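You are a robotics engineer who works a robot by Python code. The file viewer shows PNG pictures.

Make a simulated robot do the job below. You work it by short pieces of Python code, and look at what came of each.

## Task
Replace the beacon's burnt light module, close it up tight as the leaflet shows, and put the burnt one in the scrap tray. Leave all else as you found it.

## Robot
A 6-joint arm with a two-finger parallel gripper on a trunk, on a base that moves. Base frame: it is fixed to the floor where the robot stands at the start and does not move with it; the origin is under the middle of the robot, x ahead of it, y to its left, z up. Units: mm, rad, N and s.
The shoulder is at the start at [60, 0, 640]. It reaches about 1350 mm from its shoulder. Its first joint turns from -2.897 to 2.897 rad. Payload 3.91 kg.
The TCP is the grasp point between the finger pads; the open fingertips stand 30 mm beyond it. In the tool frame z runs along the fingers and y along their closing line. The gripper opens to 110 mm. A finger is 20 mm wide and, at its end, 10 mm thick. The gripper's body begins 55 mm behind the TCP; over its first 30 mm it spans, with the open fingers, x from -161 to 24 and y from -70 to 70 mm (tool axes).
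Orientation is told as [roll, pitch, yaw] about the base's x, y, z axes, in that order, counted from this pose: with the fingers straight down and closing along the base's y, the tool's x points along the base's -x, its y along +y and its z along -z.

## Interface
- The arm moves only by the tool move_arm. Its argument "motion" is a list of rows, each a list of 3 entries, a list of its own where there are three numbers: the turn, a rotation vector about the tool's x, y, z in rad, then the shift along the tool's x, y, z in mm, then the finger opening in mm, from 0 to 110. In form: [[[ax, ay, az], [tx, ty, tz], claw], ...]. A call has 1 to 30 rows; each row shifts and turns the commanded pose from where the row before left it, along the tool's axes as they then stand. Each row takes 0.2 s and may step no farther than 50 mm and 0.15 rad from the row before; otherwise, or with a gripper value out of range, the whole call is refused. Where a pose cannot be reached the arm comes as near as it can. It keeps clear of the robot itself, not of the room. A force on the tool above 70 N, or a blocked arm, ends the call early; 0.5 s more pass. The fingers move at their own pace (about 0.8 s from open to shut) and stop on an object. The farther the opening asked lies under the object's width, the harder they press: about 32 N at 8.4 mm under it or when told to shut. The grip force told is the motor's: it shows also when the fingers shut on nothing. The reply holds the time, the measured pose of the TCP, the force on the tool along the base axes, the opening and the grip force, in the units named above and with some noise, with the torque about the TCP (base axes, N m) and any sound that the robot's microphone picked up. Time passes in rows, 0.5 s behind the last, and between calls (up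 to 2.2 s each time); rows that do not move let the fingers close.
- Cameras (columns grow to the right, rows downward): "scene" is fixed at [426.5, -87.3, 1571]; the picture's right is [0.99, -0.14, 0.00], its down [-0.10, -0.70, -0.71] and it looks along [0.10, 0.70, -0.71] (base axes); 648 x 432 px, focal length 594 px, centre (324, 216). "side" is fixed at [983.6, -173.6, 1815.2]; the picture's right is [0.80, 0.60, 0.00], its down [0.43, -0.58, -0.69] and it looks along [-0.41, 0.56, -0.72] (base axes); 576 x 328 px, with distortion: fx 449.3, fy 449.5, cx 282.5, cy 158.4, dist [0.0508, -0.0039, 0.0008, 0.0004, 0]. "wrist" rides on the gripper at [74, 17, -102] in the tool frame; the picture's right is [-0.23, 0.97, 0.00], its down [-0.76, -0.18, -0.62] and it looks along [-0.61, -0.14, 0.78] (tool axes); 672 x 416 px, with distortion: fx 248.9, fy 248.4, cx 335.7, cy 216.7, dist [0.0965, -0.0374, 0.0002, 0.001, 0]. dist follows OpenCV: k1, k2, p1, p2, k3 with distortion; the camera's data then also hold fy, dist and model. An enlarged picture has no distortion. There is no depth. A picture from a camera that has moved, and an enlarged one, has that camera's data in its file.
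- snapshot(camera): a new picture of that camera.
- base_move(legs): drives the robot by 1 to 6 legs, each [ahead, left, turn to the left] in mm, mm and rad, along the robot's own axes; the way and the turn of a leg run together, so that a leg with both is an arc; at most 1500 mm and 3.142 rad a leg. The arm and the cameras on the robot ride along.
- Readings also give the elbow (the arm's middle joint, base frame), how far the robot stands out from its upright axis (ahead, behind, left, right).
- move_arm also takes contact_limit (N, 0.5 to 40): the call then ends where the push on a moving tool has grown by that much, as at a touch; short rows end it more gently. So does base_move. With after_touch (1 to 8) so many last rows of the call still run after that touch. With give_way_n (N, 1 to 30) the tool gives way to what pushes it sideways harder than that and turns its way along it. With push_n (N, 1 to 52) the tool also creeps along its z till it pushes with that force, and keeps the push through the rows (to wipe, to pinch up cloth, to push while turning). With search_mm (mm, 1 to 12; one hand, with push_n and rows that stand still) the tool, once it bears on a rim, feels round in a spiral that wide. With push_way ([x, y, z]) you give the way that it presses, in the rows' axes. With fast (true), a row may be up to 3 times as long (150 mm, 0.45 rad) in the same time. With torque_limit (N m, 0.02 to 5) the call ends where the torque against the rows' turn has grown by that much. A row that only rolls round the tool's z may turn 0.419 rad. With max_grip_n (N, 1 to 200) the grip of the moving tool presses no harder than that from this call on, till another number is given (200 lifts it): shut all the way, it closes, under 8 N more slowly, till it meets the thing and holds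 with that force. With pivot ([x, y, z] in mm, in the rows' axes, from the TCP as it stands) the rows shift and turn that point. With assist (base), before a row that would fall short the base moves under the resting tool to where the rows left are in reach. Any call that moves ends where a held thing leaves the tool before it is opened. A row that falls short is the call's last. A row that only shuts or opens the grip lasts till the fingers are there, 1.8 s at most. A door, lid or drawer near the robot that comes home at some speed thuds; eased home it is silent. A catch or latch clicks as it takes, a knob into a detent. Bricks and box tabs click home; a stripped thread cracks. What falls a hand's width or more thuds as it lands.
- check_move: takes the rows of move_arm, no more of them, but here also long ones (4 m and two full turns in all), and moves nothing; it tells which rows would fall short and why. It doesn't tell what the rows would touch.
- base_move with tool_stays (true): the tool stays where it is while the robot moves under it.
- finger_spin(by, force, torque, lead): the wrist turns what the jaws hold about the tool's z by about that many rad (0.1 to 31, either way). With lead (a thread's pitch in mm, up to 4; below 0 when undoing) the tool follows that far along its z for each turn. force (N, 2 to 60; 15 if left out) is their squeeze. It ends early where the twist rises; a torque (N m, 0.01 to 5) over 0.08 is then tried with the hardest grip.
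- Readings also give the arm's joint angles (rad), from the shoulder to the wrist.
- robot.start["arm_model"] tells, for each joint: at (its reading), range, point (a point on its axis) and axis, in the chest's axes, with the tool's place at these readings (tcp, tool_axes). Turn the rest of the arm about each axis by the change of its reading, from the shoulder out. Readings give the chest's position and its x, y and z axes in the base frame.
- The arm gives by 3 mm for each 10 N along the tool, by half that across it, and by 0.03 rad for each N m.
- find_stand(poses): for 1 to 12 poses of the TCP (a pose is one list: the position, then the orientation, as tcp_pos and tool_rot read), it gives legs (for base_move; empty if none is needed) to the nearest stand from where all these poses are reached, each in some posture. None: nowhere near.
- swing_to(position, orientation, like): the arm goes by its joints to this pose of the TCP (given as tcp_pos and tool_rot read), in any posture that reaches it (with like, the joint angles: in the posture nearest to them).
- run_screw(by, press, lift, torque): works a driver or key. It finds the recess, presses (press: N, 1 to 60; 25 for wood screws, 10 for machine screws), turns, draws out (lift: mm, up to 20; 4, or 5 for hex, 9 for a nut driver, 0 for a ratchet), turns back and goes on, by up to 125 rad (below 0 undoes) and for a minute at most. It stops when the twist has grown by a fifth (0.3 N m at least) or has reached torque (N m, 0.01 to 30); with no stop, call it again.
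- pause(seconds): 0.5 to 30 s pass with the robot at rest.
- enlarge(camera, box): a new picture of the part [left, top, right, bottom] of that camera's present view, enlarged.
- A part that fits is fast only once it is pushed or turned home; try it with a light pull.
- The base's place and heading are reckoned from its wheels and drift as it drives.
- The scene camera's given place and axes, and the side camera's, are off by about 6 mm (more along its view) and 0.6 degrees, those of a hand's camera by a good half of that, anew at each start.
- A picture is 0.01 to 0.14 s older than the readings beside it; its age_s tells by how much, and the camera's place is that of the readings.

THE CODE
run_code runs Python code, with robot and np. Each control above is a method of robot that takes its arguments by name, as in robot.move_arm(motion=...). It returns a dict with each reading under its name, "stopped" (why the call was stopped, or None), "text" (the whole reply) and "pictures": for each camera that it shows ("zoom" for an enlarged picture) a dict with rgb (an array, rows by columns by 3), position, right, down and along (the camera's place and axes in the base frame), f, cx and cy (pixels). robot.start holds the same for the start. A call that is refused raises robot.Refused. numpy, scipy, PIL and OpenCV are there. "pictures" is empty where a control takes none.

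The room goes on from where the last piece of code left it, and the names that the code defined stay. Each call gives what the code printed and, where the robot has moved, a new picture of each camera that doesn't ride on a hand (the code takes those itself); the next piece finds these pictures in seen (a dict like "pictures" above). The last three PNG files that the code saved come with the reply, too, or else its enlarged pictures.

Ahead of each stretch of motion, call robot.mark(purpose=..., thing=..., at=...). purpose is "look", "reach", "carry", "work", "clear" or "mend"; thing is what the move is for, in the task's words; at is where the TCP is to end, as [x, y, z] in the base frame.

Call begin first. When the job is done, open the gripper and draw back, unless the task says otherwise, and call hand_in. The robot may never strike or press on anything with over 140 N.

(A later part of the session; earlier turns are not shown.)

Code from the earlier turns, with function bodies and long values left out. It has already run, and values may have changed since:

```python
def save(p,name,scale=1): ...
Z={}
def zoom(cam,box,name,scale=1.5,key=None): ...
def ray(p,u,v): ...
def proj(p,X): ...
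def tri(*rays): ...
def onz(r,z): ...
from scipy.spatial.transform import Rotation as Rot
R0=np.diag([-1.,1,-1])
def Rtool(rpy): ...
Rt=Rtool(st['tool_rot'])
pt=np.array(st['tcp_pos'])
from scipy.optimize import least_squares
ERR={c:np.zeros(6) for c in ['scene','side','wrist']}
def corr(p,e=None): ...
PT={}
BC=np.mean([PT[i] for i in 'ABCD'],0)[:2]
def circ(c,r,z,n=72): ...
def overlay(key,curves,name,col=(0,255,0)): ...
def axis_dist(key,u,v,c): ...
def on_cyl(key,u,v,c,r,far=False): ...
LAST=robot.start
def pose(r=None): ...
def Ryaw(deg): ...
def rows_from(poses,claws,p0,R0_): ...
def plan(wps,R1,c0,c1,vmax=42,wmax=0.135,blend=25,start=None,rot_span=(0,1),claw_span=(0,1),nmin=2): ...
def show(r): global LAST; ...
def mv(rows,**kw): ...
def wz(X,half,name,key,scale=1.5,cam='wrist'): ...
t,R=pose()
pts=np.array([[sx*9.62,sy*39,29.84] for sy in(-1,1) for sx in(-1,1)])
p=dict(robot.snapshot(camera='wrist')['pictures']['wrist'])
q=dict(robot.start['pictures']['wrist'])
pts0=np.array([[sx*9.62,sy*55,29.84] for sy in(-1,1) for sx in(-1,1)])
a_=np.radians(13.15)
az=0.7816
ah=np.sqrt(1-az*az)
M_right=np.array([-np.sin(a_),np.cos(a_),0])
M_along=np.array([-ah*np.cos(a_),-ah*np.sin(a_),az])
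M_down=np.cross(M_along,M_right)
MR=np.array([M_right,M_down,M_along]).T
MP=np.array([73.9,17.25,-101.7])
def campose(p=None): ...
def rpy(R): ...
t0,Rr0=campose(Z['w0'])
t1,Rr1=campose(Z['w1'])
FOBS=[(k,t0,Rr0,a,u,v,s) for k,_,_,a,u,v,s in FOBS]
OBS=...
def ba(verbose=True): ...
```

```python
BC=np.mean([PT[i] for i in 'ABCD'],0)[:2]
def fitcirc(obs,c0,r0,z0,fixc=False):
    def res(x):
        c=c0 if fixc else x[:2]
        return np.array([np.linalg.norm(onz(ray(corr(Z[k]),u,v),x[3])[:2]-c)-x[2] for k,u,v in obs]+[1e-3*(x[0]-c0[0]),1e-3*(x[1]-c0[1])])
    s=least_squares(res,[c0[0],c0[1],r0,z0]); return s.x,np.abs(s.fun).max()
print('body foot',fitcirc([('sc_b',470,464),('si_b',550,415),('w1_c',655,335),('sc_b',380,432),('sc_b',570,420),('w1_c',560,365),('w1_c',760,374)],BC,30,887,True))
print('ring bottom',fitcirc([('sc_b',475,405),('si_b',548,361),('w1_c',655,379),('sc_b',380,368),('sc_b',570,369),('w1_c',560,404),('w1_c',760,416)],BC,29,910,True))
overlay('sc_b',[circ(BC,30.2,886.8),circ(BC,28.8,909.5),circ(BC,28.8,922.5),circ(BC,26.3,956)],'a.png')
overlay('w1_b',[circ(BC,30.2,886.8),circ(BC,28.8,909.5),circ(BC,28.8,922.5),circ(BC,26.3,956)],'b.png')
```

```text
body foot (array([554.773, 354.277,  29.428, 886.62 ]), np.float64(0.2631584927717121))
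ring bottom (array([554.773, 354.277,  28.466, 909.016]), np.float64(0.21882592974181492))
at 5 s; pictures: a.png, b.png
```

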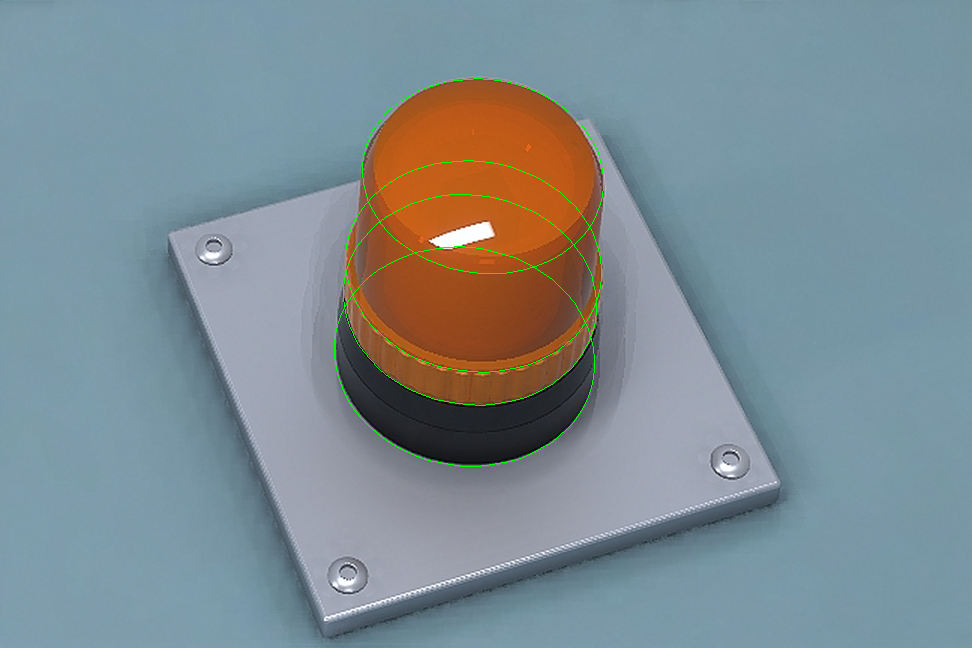

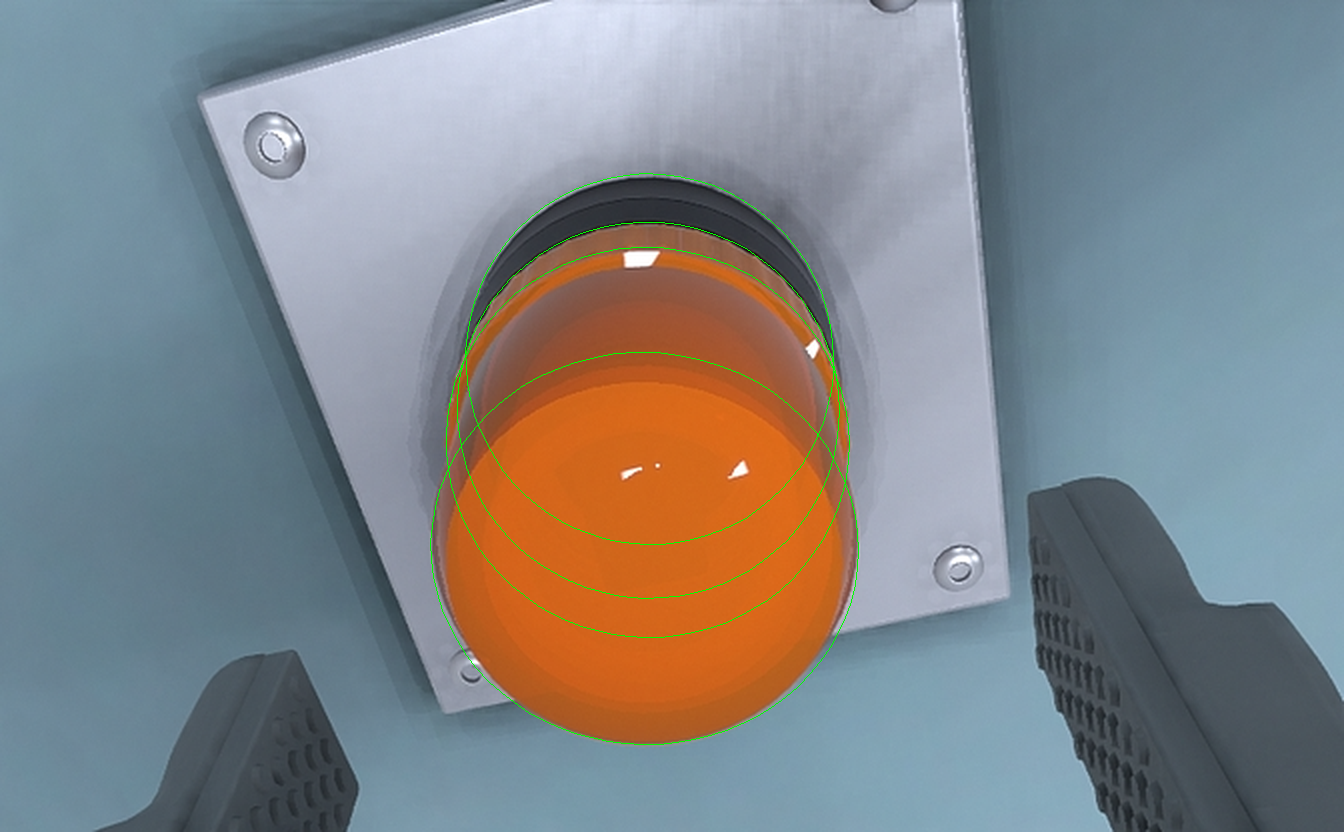

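```python
def pose(r=None): return campose()
def cp():
    t,R=campose(); print('cam pose',t,rpy(R),'yaw deg',np.degrees(rpy(R)[2])); return t,R
YAW=100.57
rows=plan([[BC[0],BC[1],985],[BC[0],BC[1],941.5]],Ryaw(YAW),78,68,vmax=20,blend=10,rot_span=(0,0.5))
print(len(rows))
r=mv(rows); t,R=cp()
wz([BC[0],BC[1],915],150,'a.png','w2_b',scale=2)
wz([BC[0],BC[1],920],54,'b.png','sc_g2',cam='scene')
```

```text
5
time_s: 7.1
tcp_pos: [553.8, 353.9, 940.1]
tool_rot: [-0.002, -0.005, 1.752]
wrist_force: [0.0, -0.6, -0.7]
ft_torque: [0.02, 0.06, 0.02]
opening: 67.7
grasp_force: 0.1
joint angles: [-0.623, 0.024, 0.0, 1.784, 0.002, 1.328, -1.129]
elbow: [107.3, 37.1, 1231.2]
joints allow a turn about the tool's z of: [4.014, -1.745]
robot x, y, heading: [2.6, 1.2, 0.003]
stands out: [618.0, 305.0, 524.0, 305.0]
chest position: [62.8, 1.2, 639.3]
chest axes: [[1.0, 0.0, -0.0027], [0.0, 1.0, -0.0013], [0.0027, 0.0013, 1.0]]
cam pose [553.089 355.761 940.397] [-0.001 -0.002  1.753] yaw deg 100.41304277850618
at 7 s; pictures: scene, side, a.png, b.png
```

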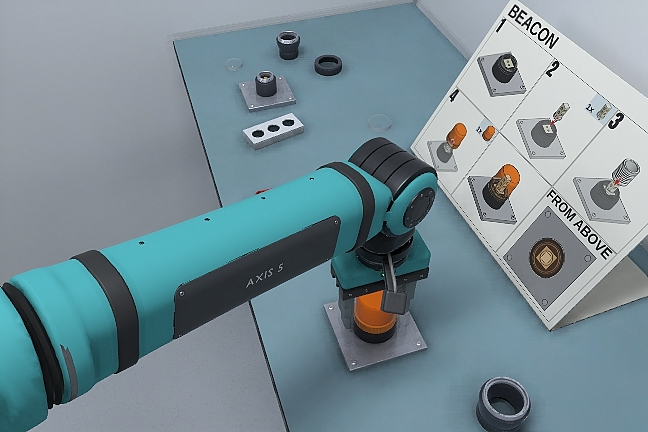

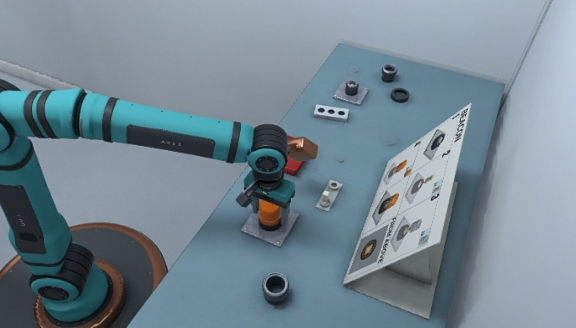

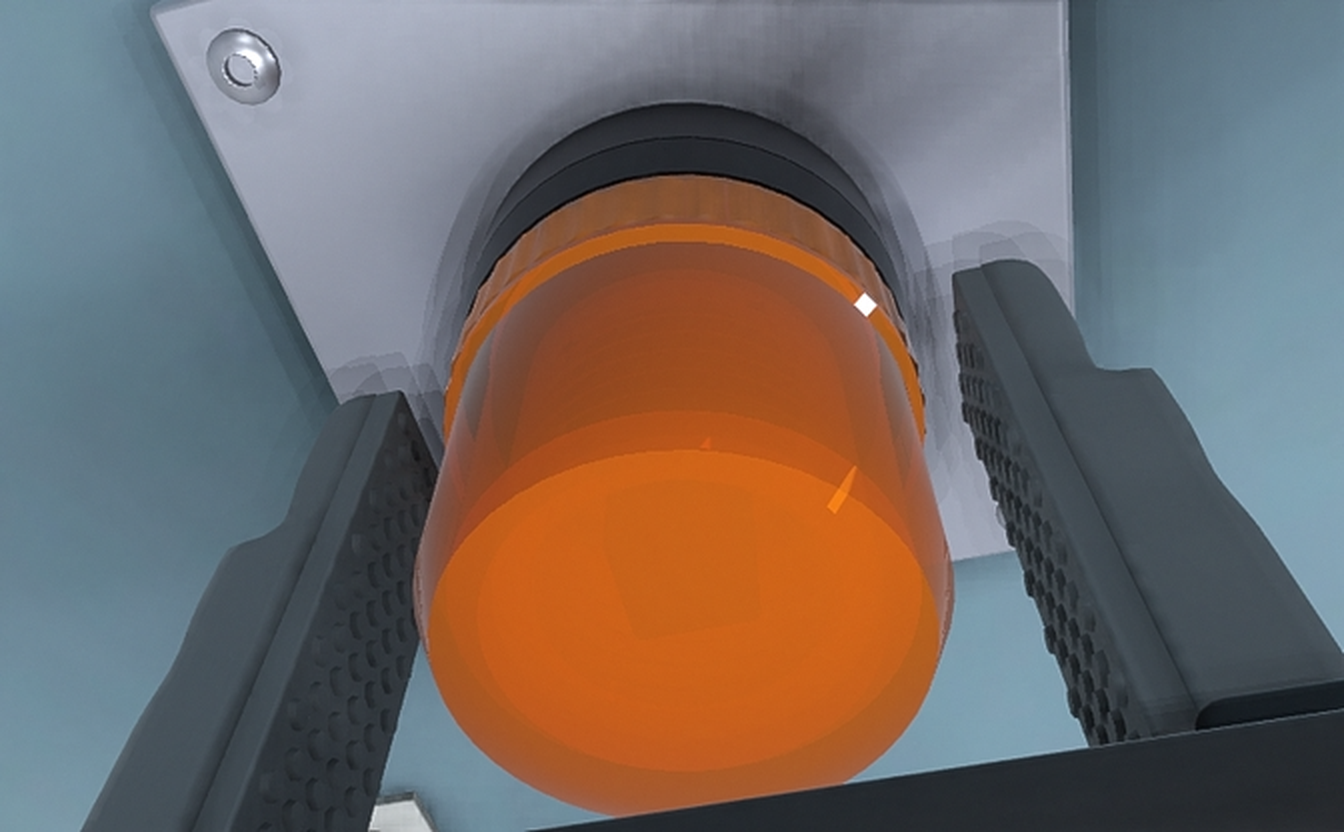

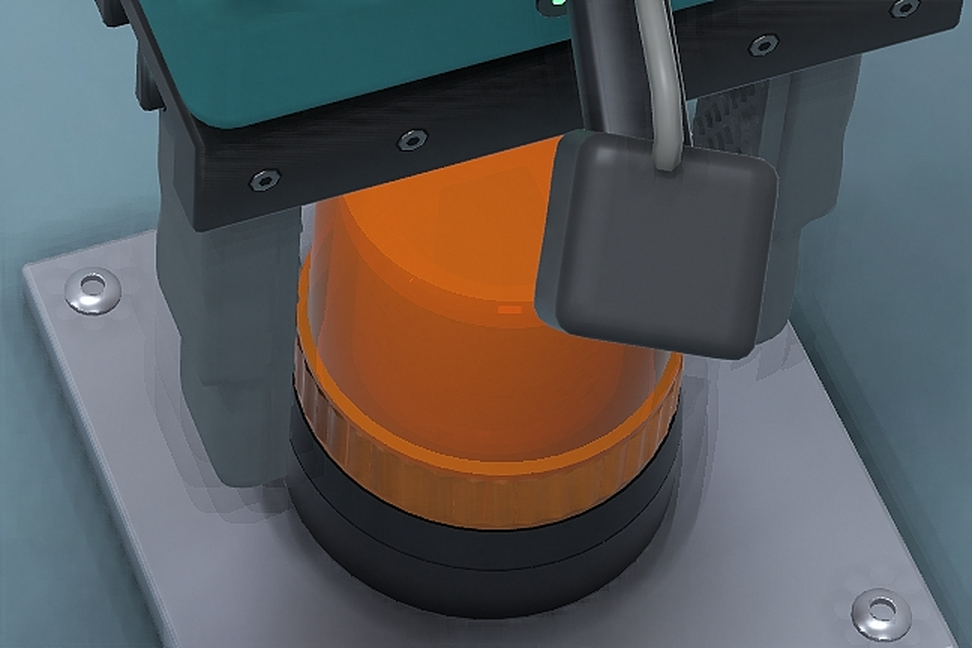

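```python
wz([BC[0],BC[1]-30,895],170,'a.png','w2_c',scale=2)
t2,Rr2=campose(Z['w2_c']); print(t2,Z['w2_b']['position'],Z['w2_c']['position'])
for k in ['w2_b','w2_c','sc_g2']: print(k,proj(corr(Z[k]),[PT[i] for i in 'ABCD']))
pts=np.array([[sx*9.82,sy*(34+1.06),29.9] for sy in(-1,1) for sx in(-1,1)])
for k in ['w2_b','sc_g2']: print(k,proj(corr(Z[k]),t2+pts@Rr2.T))
wz([BC[0],BC[1],920],48,'c.png','si_g2',cam='side',scale=2)
print(proj(corr(Z['si_g2']),t2+pts@Rr2.T))
```

```text
[553.089 355.761 940.397] [ 549.4  279.7 1041.9] [ 549.4  279.7 1041.9]
w2_b [[1015.427  508.321]
 [ 975.311 -138.206]
 [ 224.643   61.116]
 [ 477.12   605.913]]
w2_c [[993.103 760.604]
 [956.932 177.63 ]
 [280.054 357.359]
 [507.713 848.603]]
sc_g2 [[ 91.198 284.396]
 [296.471 782.681]
 [880.548 609.172]
 [638.292 135.252]]
w2_b [[454.309 511.316]
 [400.727 390.632]
 [964.68  412.596]
 [952.508 274.072]]
sc_g2 [[663.207 241.438]
 [714.456 343.63 ]
 [227.922 361.597]
 [272.922 467.759]]
[[747.242 371.283]
 [705.364 440.278]
 [451.729 253.164]
 [407.446 319.553]]
at 7 s; pictures: a.png, c.png
```

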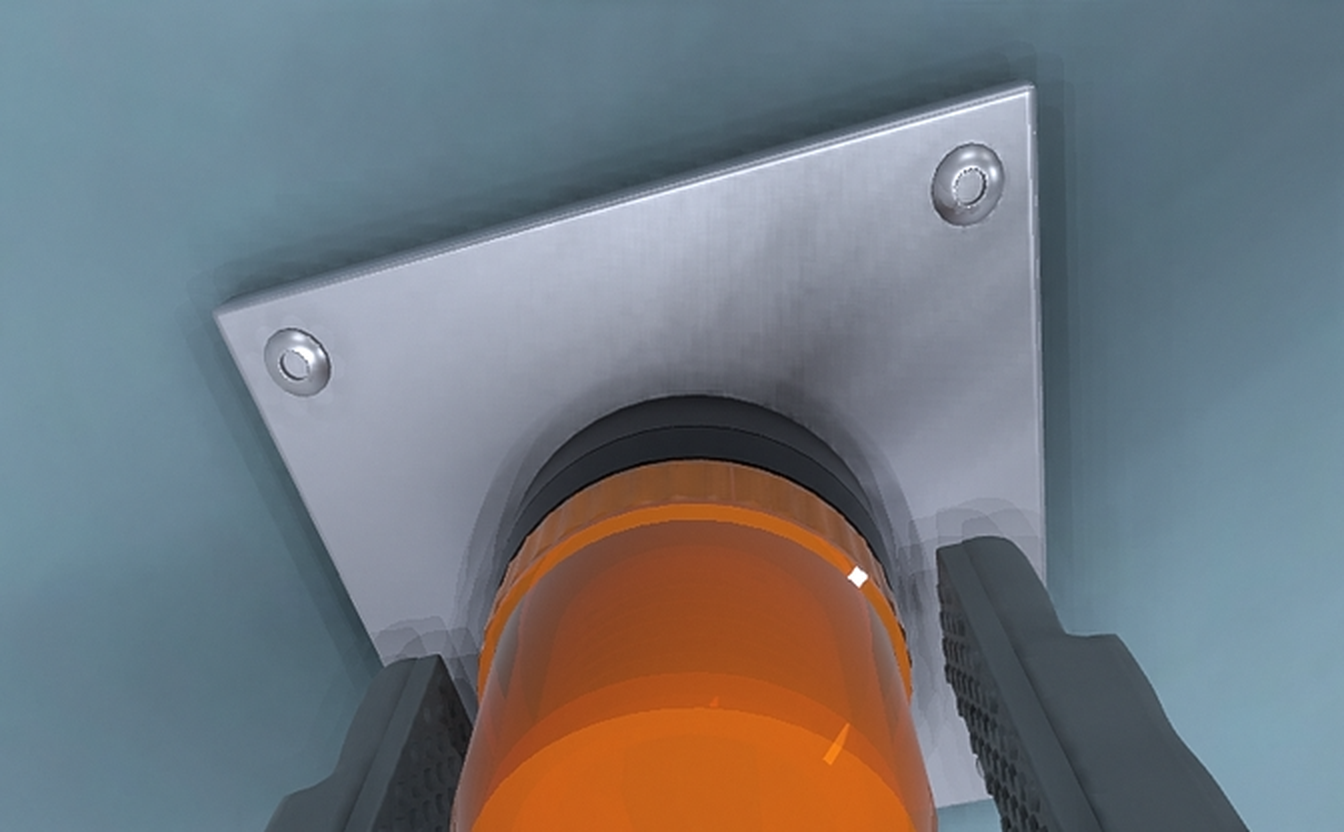

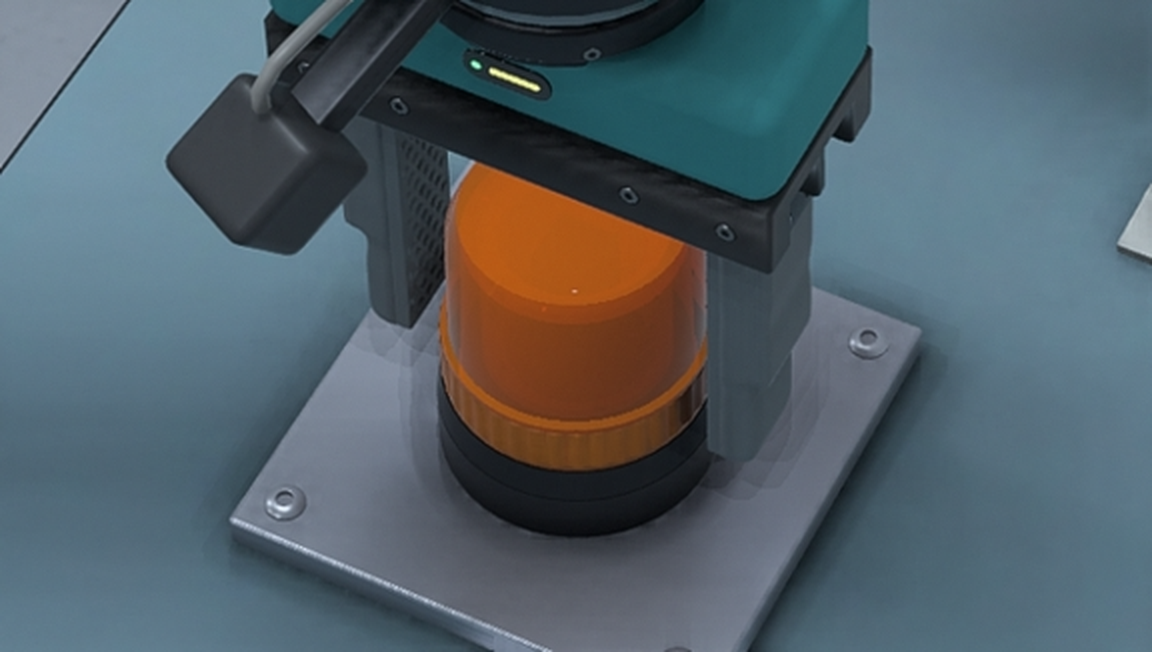

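```python
STOP={}   # name: list of (t,R) measurements
STOP['0']=[(pt,Rt),(t0,Rr0)]
STOP['1']=[(np.array([550.6,354.0,1008.0]),Rtool([0.003,0.004,1.753])),(t1,Rr1)]
STOP['2']=[(np.array([553.8,353.9,940.1]),Rtool([-0.002,-0.005,1.752])),(t2,Rr2)]
for k in Z:
    if k[0]=='w': Z[k]['stop']=k[1]
    elif k[2:4]=='_g': Z[k]['stop']=k[4]
FO=[(k,a,u,v,s) for k,_,_,a,u,v,s in FOBS]
FO+=[('w2_b',(1,-1,33.95),402,392,2),('w2_b',(1,1,33.95),953,273,2),('si_g2',(1,1,33.95),410,325,3),('si_g2',(1,-1,33.95),708,451,4)]
SO=[('w0_f',-2,41,755,2),('w0_f',-1,274,724,2),('w0_f',1,949,635,2),('w0_f',2,1285,590,2),('w0_t',1,942,505,3),
 ('sc_g1',2,241,92,1.5),('sc_g1',1,400,52,1.5),('si_g1',1,385,47,1.5),('si_g1',-1,625,137,1.5),('si_g1',-2,727,175,1.5),
 ('sc_g2',2,265,180,1.5),('sc_g2',1,412,140,1.5),('sc_g2',-1,763,45,1.5),('sc_g2',-2,905,8,2),('si_g2',1,398,104,1.5),('si_g2',-1,629,195,1.5),('si_g2',-2,725,232,1.5)]
OBS+=[('w2_c','B',969.5,187,1.5),('w2_c','C',294,365,1.5),('w2_b','C',240.5,70,1.5),('sc_g2','A',92,286,1.5),('sc_g2','C',881,610,1.5),('si_g2','B',284,498,1.5),('si_g2','D',868,338,1.5)]
CO=[('foot',k,u,v) for k,u,v in [('sc_b',470,464),('si_b',550,415),('w1_c',655,335),('w2_b',680,102),('sc_g2',492,618),('si_g2',580,536)]]
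CO+=[('ringb',k,u,v) for k,u,v in [('sc_b',475,405),('si_b',548,361),('w1_c',655,379),('w2_b',680,174),('sc_g2',498,530),('si_g2',578,470)]]
CI={'foot':[29.4,886.6],'ringb':[28.5,909]}
TP={}
def wcam(p,t,R,e=None):
    if e is None: e=ERR['wrist']
    q=dict(p); q['position']=t+R@(MP+MR@e[:3]); q['right'],q['down'],q['along']=(R@MR@Rot.from_rotvec(e[3:]).as_matrix()).T; return q
GP=np.array([9.8,29.9,1.0,17,25,47,-62.])
def ba(verbose=True):
    global GP
    names=sorted({o[1] for o in OBS}); cams=['scene','side','wrist']; stops=list(STOP); cn=list(CI)
    x0=np.r_[np.concatenate([ERR[c] for c in cams]),GP,np.zeros(6*len(stops)),np.concatenate([CI[c] for c in cn]),np.concatenate([PT[n] for n in names])]
    n1=25+6*len(stops); n0=n1+2*len(cn)
    def unpack(x):
        T={s:(STOP[s][0][0]+x[25+6*i:28+6*i],Rot.from_rotvec(x[28+6*i:31+6*i]).as_matrix()@STOP[s][0][1]) for i,s in enumerate(stops)}
        return {c:x[6*i:6*i+6] for i,c in enumerate(cams)},x[18:25],T,{c:x[n1+2*i:n1+2+2*i] for i,c in enumerate(cn)},{n:x[n0+3*i:n0+3+3*i] for i,n in enumerate(names)}
    def res(x,det=False):
        E,g,T,Cc,P=unpack(x); cache={}
        def cp_(k):
            if k not in cache: cache[k]=wcam(Z[k],*T[Z[k]['stop']],E['wrist']) if Z[k]['cam']=='wrist' else corr(Z[k],E[Z[k]['cam']])
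            return cache[k]
        out=[]
        def add(tag,d,s):
            out.extend(d/s)
            if det and np.abs(d/s).max()>1.2: print(tag,d.round(1))
        for k,n,u,v,s in OBS: add((k,n),proj(cp_(k),P[n])[0]-(u,v),s)
        for k,(sx,sy,h),u,v,s in FO:
            t,R=T[Z[k]['stop']]; add((k,sx,sy),proj(cp_(k),t+R@np.array([sx*g[0],sy*(h+g[2]),g[1]]))[0]-(u,v),s)
        for k,j,u,v,s in SO:
            t,R=T[Z[k]['stop']]; add((k,'S',j),proj(cp_(k),t+R@np.array([g[3],np.sign(j)*g[3+abs(j)],g[6]]))[0]-(u,v),s)
        c0=np.mean([P[i] for i in 'ABCD'],0)[:2]
        for n,k,u,v in CO: add((k,n),np.array([np.linalg.norm(onz(ray(cp_(k),u,v),Cc[n][1])[:2]-c0)-Cc[n][0]]),0.25)
        for c in cams: out.extend(E[c]/((0.6 if c=='wrist' else 1)*np.array([4,4,8,.007,.007,.007])))
        for s in stops:
            for tm,Rm in STOP[s]:
                out.extend((T[s][0]-tm)/0.75); out.extend(Rot.from_matrix(T[s][1]@Rm.T).as_rotvec()/0.0015)
        out.extend([(g[0]-9.7)/.4,(g[1]-30)/.3,g[2]/0.7])
        for gg in ['ABCD',['h1','h2','h3','h4'],['m1','m2','m3','m4']]:
            Q=np.array([P[i] for i in gg]); out.extend((Q[:,2]-Q[:,2].mean())/0.1)
            out.extend((Q[0]+Q[2]-Q[1]-Q[3])[:2]/0.1); out.append((np.linalg.norm(Q[0]-Q[2])-np.linalg.norm(Q[1]-Q[3]))/0.1)
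        out.append((np.linalg.norm(P['A']-P['B'])-np.linalg.norm(P['C']-P['B']))/0.1)
        return np.array(out)
    s=least_squares(res,x0,x_scale='jac',loss='soft_l1',f_scale=2)
    E,g,T,Cc,P=unpack(s.x); ERR.update(E); GP=g; TP.update(T); CI.update(Cc); PT.update(P)
    sd=np.sqrt(np.diag(np.linalg.inv(s.jac.T@s.jac)))
    if verbose: res(s.x,True)
    print('cost',s.cost,'gripper',g,Cc)
    for i,c in enumerate(cams): print(c,ERR[c][:3],np.degrees(ERR[c][3:]),sd[6*i:6*i+3])
    for i,k in enumerate(stops): print('stop',k,T[k][0],rpy(T[k][1])*1000,sd[25+6*i:28+6*i])
    for i,n in enumerate(names): print(n,PT[n],sd[n0+3*i:n0+3+3*i])
    c=np.mean([PT[i] for i in 'ABCD'],0); d=PT['C']-PT['B']; print('centre',c,'side',np.linalg.norm(d),'ang',np.degrees(np.arctan2(d[1],d[0])))
def cam(k):
    p=Z[k]
    if p['cam']=='wrist' and p.get('stop') in TP: return wcam(p,*TP[p['stop']])
    return corr(p)
ba()
```

```text
('w1_b', -1, 1) [ 1.9 -4.4]
cost 22.066537643902226 gripper [  9.799  29.954   0.967  23.865  25.189  45.969 -64.069] {'foot': array([ 29.878, 887.506]), 'ringb': array([ 28.556, 909.13 ])}
scene [ 2.256  4.068 -4.193] [-0.515 -0.609 -0.252] [1.534 1.388 1.562]
side [-0.057 -0.525  3.96 ] [ 0.215  0.021 -0.099] [1.86  1.997 2.401]
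wrist [-0.209 -2.321  4.855] [-0.16  -0.115 -0.045] [0.165 0.329 0.543]
stop 0 [ 212.717  554.304 1096.497] [0.2   1.333 0.365] [0.508 0.493 0.47 ]
stop 1 [ 551.033  354.103 1007.333] [   1.831    4.662 1752.646] [0.396 0.394 0.383]
stop 2 [553.59  354.586 940.383] [  -1.592   -3.524 1752.259] [0.398 0.406 0.406]
A [500.022 391.043 888.731] [0.395 0.457 0.682]
B [516.834 300.633 888.732] [0.414 0.465 0.682]
C [607.258 317.44  888.736] [0.479 0.479 0.68 ]
D [590.465 407.836 888.708] [0.457 0.486 0.685]
h1 [616.696 465.928 881.517] [0.556 0.698 0.952]
h2 [651.663 472.459 881.511] [0.608 0.721 0.954]
h3 [632.637 574.296 881.531] [0.64  0.85  0.957]
h4 [597.676 567.761 881.523] [0.592 0.838 0.956]
m1 [625.203 480.479 924.57 ] [0.622 0.822 0.969]
m2 [638.242 482.874 924.581] [0.633 0.848 0.969]
m3 [635.811 496.132 924.581] [0.642 0.844 0.969]
m4 [622.772 493.738 924.567] [0.619 0.859 0.969]
ring [618.757 551.244 891.294] [0.61  0.954 1.126]
centre [553.645 354.238 888.727] side 91.97256386673241 ang 10.528991863018389
at 7 s; pictures: none, as the robot has not moved
```

```python
BC=np.mean([PT[i] for i in 'ABCD'],0)[:2]
def est():
    """mean of the two noisy pose readings"""
    ta,Ra=campose(); tb,Rb=np.array(LAST['tcp_pos'],float),Rtool(LAST['tool_rot'])
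    return (ta+tb)/2, Rot.from_rotvec(Rot.from_matrix(Ra@Rb.T).as_rotvec()/2).as_matrix()@Rb
pose=lambda r=None: est()
def rel(d,w,claw,R=None):
    if R is None: R=est()[1]
    return [[float(x) for x in R.T@np.array(w,float)],[float(x) for x in R.T@np.array(d,float)],float(claw)]
def brief(r):
    global LAST
    LAST=r
    t,R=est()
    print('t',r['time_s'],'pos',t,'rpy',rpy(R),'F',r['wrist_force'],'T',r['ft_torque'],'open',r['opening'],r['grasp_force'],'stop',r['stopped'])
    extra=[l for l in r['text'].split('\n') if l.split(':')[0] not in ('time_s','tcp_pos','tool_rot','wrist_force','ft_torque','opening','grasp_force','joint angles','elbow','robot x, y, heading','stands out','chest position','chest axes',"joints allow a turn about the tool's z of")]
    if extra: print('   ',extra)
    return r
def mb(rows,**kw): return brief(robot.move_arm(motion=rows,**kw))
def still(c): return [[0,0,0],[0,0,0],c]
r=mb([rel([0,-0.3,1.0],[0.0016,0.003,0],64),still(0)],max_grip_n=30)
robot.mark(purpose='work',thing="beacon's dome",at=[float(BC[0]),float(BC[1]),947])
tq=[]
for i in range(5):
    r=mb([[[0,0,-0.015],[0,0,0],0]])
    tq.append(abs(r['ft_torque'][2]))
    if i>0 and tq[-1]<tq[-2]+0.04: break
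```

```text
t 8.1 pos [553.468 354.946 940.72 ] rpy [ 0.    -0.003  1.752] F [-3.5, 0.0, 1.3] T [0.04, -0.07, -0.04] open 56.1 31.4 stop None
t 9.2 pos [553.967 353.921 940.467] rpy [-0.002 -0.003  1.761] F [-2.5, -0.9, -2.0] T [0.08, -0.06, -0.31] open 56.1 31.8 stop None
t 9.9 pos [553.75  354.043 940.932] rpy [-0.002 -0.002  1.778] F [-5.0, -2.8, -2.8] T [0.04, -0.07, -0.29] open 56.1 32.1 stop None
at 10 s; pictures: scene, side
```

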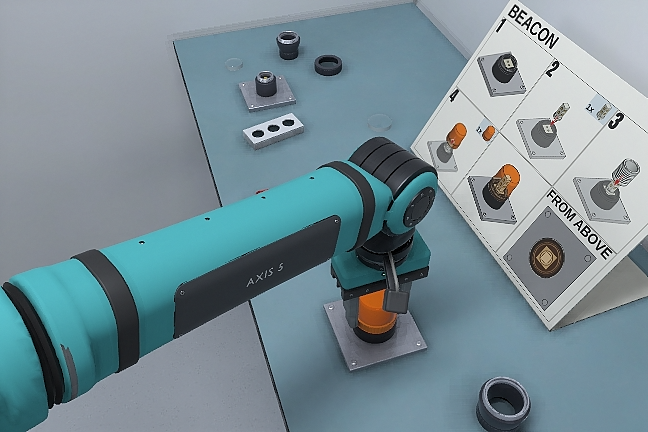

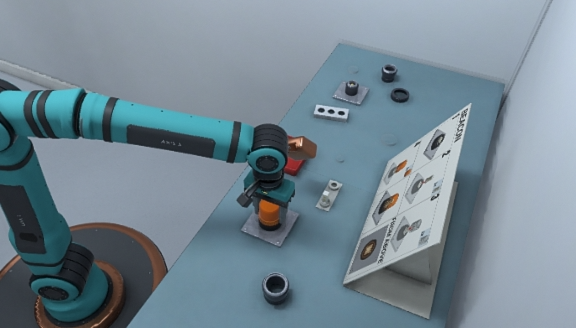

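```python
R=est()[1]
row=rel([-0.4,0,0.12],[0,0,0.15],0,R); row2=[[0,0,-0.15],[0,0,-0.06],0]
r=mb([row,row2])
p=zoom('scene',[310,265,445,375],'a.png',key='sc_t'); p['cam']='scene'
overlay('sc_t',[[PT[i]] for i in 'ABCD'],'a.png')
```

```text
t 10.8 pos [553.539 353.495 940.988] rpy [-0.001 -0.003  2.078] F [-4.5, -1.0, -2.7] T [0.12, 0.02, -0.14] open 56.1 32.0 stop None
at 11 s; pictures: scene, side, a.png
```

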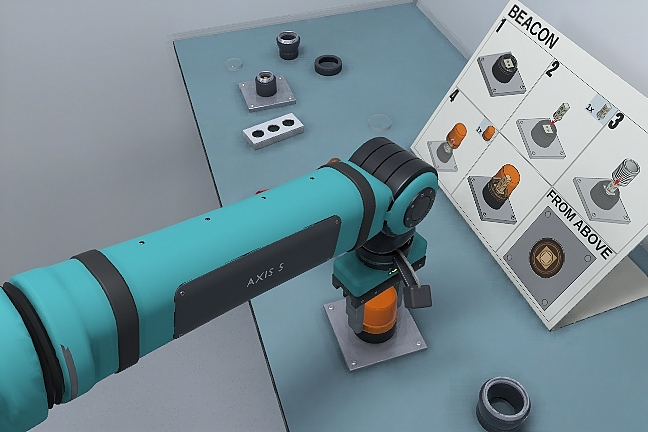

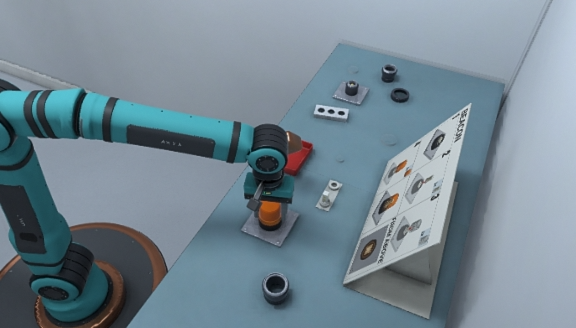

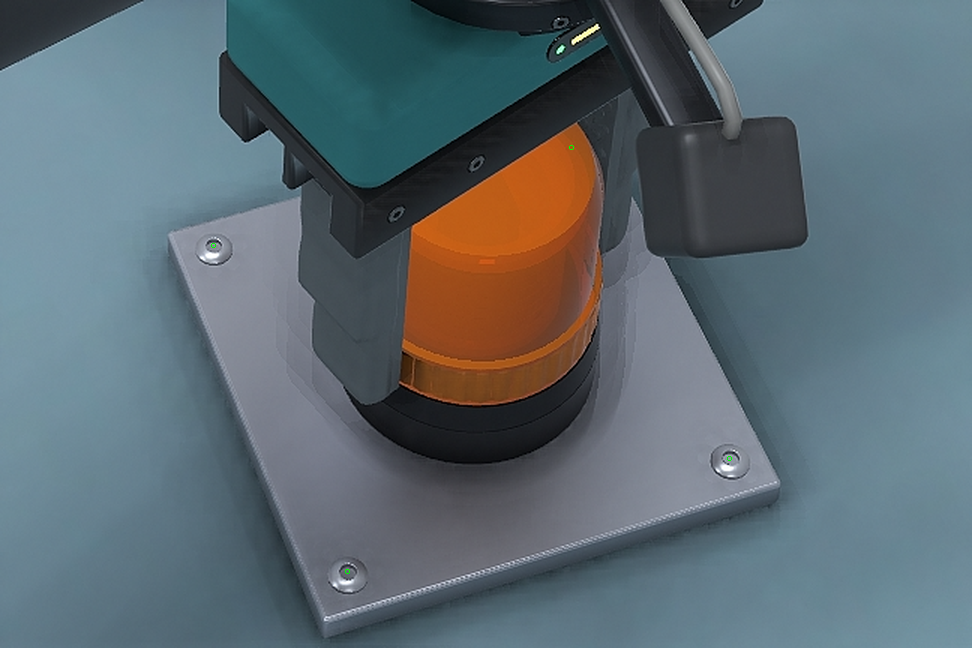

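```python
r=robot.finger_spin(by=-25,force=20,torque=0.6,lead=-2.5); brief(r); print(r['text'])
t,R=est()
wz([BC[0],BC[1],920],54,'b.png','sc_t',cam='scene')
wz([BC[0],BC[1],920],48,'c.png','si_t',cam='side',scale=2)
wz([BC[0],BC[1],920],170,'a.png','w_t',scale=1.5)
```

```text
t 82.4 pos [554.001 353.928 945.891] rpy [-0.    -0.009  3.134] F [0.3, -0.1, 0.3] T [0.01, -0.01, -0.01] open 71.2 0.0 stop None
    ['mean force: [0.63, -0.35, 0.4]', 'fingers rolled: -16.755', 'strokes: 6']
time_s: 82.4
tcp_pos: [553.9, 353.5, 945.8]
tool_rot: [-0.002, -0.01, 3.134]
wrist_force: [0.3, -0.1, 0.3]
mean force: [0.63, -0.35, 0.4]
ft_torque: [0.01, -0.01, -0.01]
opening: 71.2
grasp_force: 0.0
joint angles: [-0.621, 0.026, 0.0, 1.77, 0.003, 1.349, -2.513]
elbow: [113.1, 35.7, 1232.5]
robot x, y, heading: [2.6, 1.2, 0.003]
stands out: [655.0, 305.0, 425.0, 305.0]
chest position: [62.8, 1.2, 639.3]
chest axes: [[1.0, 0.0, -0.0027], [0.0, 1.0, -0.0013], [0.0027, 0.0013, 1.0]]
fingers rolled: -16.755
strokes: 6
at 82 s; pictures: scene, side, b.png, c.png, a.png
```

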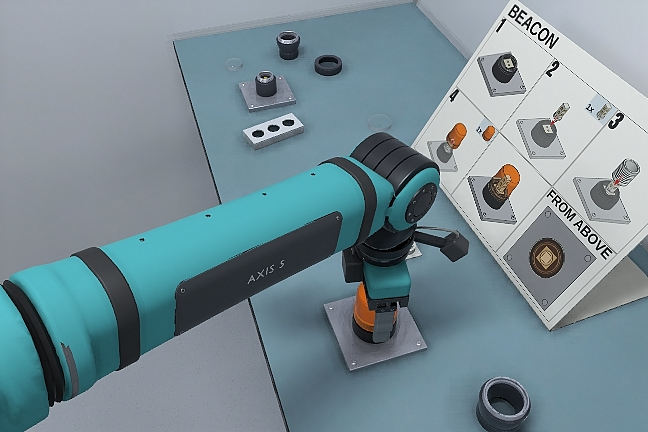

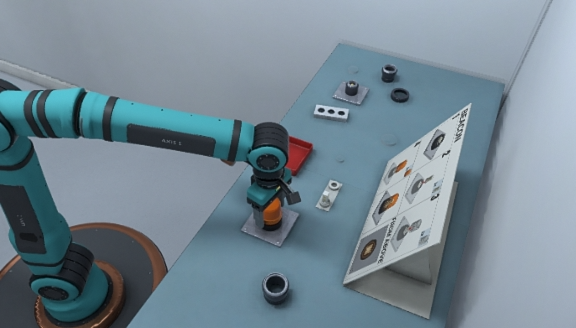

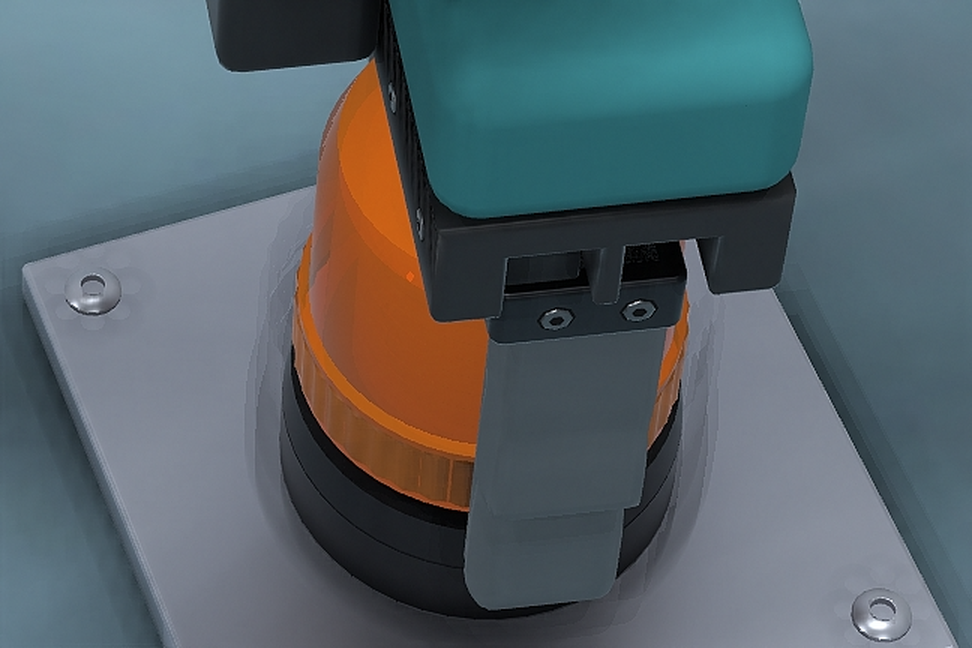

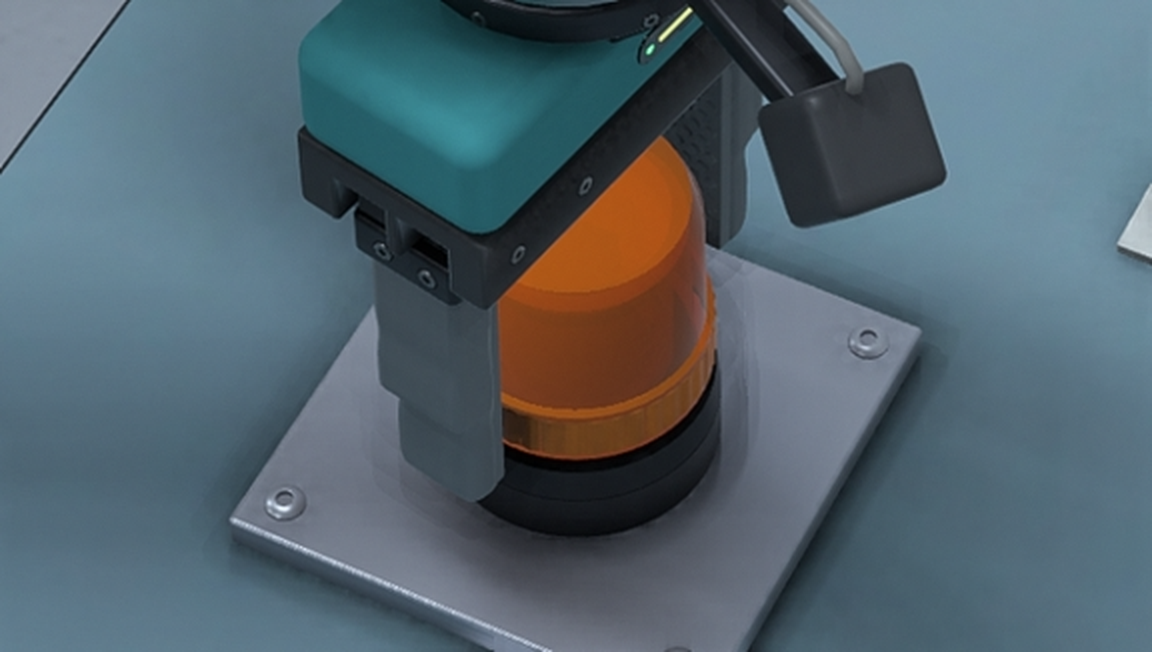

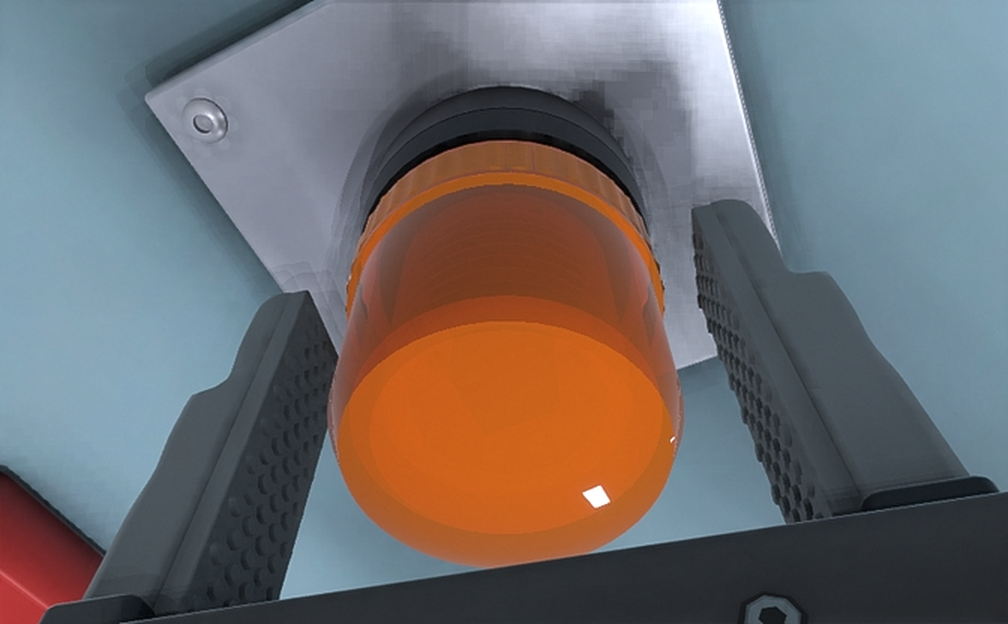

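```python
print({k:v for k,v in r.items() if k not in('pictures','text')})
def ring_z(obs,rad=28.55): 
    return [round(float(on_cyl(k,u,v,BC,rad)[2]),2) for k,u,v in obs]
print(ring_z([('sc_t',465,511),('sc_t',380,478),('si_t',570,459),('si_t',640,449),('w_t',505,140)]))
print(ring_z([('sc_g2',498,530),('si_g2',578,470)]))
wz([BC[0]+28,BC[1],912],56,'a.png','w_t2',scale=1.5)
wz([BC[0]-15,BC[1]-22,912],22,'b.png','sc_t2',cam='scene')
overlay('sc_t',[circ(BC,28.55,913.2),circ(BC,28.55,909.1),circ(BC,29.9,887.5)],'c.png')
```

```text
{'stopped': None, 'time_s': 82.4, 'tcp_pos': [553.9, 353.5, 945.8], 'tool_rot': [-0.002, -0.01, 3.134], 'wrist_force': [0.3, -0.1, 0.3], 'mean force': [0.63, -0.35, 0.4], 'ft_torque': [0.01, -0.01, -0.01], 'opening': 71.2, 'grasp_force': 0.0, 'joint angles': [-0.621, 0.026, 0.0, 1.77, 0.003, 1.349, -2.513], 'elbow': [113.1, 35.7, 1232.5], 'robot x, y, heading': [2.6, 1.2, 0.003], 'stands out': [655.0, 305.0, 425.0, 305.0], 'chest position': [62.8, 1.2, 639.3], 'chest axes': [[1.0, 0.0, -0.0027], [0.0, 1.0, -0.0013], [0.0027, 0.0013, 1.0]], 'fingers rolled': -16.755, 'strokes': 6}
[913.29, 914.24, 912.92, 911.94, 910.88]
[908.92, 909.12]
at 82 s; pictures: a.png, b.png, c.png
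```

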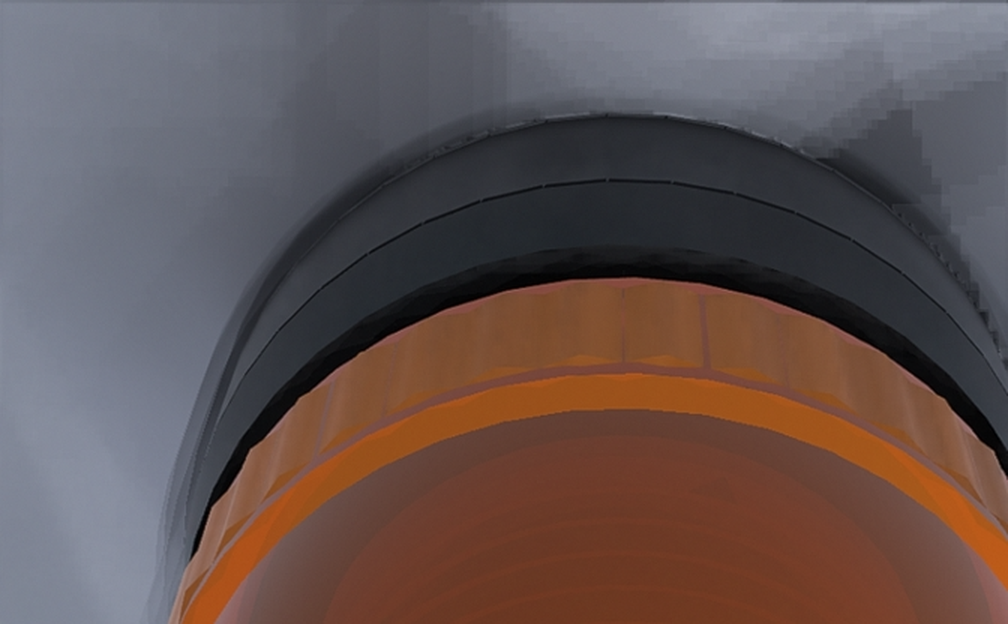

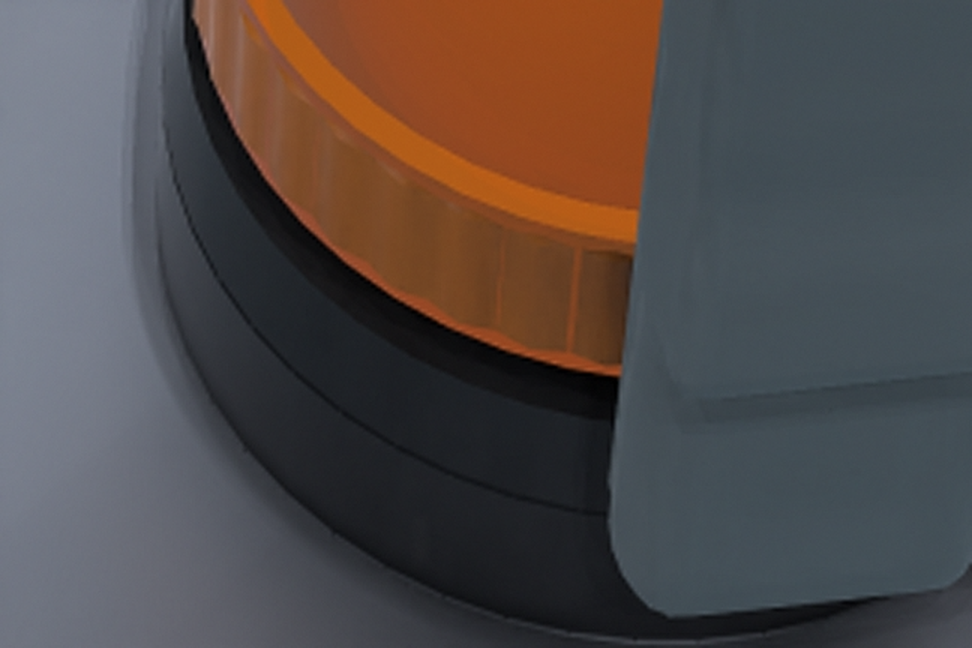

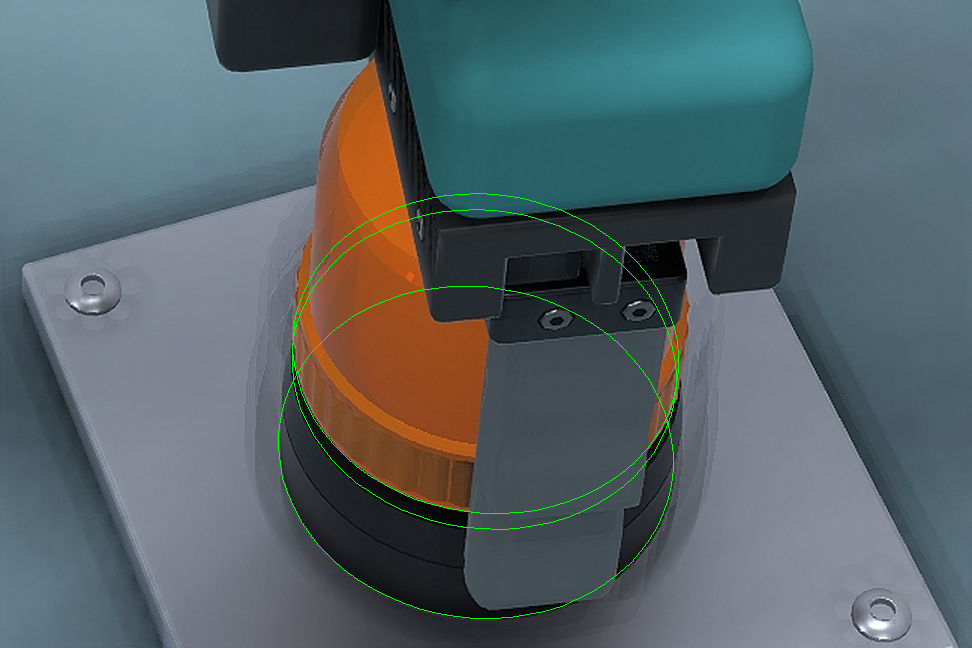

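```python
r=robot.finger_spin(by=-16,force=15,torque=0.4,lead=-1.5); brief(r); print(r['text'])
t,R=est()
wz([BC[0],BC[1],920],54,'b.png','sc_t',cam='scene')
wz([BC[0],BC[1],920],48,'c.png','si_t',cam='side',scale=2)
wz([BC[0],BC[1],920],170,'a.png','w_t',scale=1.5)
```

```text
t 99.0 pos [553.561 354.057 952.297] rpy [ 0.001 -0.009  3.132] F [0.3, 0.3, -0.2] T [0.0, 0.0, 0.03] open 56.5 12.2 stop it has come off its thread and is still held
    ['fingers rolled: -3.142', 'strokes: 2', 'stopped: it has come off its thread and is still held']
time_s: 99.0
tcp_pos: [554.0, 353.7, 953.5]
tool_rot: [0.0, -0.01, 3.132]
wrist_force: [0.3, 0.3, -0.2]
ft_torque: [0.0, 0.0, 0.03]
opening: 56.5
grasp_force: 12.2
joint angles: [-0.621, 0.026, 0.0, 1.759, 0.003, 1.36, -2.513]
elbow: [113.1, 35.7, 1232.5]
robot x, y, heading: [2.6, 1.2, 0.003]
stands out: [656.0, 305.0, 425.0, 305.0]
chest position: [62.8, 1.2, 639.3]
chest axes: [[1.0, 0.0, -0.0027], [0.0, 1.0, -0.0013], [0.0027, 0.0013, 1.0]]
fingers rolled: -3.142
strokes: 2
stopped: it has come off its thread and is still held
at 99 s; pictures: scene, side, b.png, c.png, a.png
```

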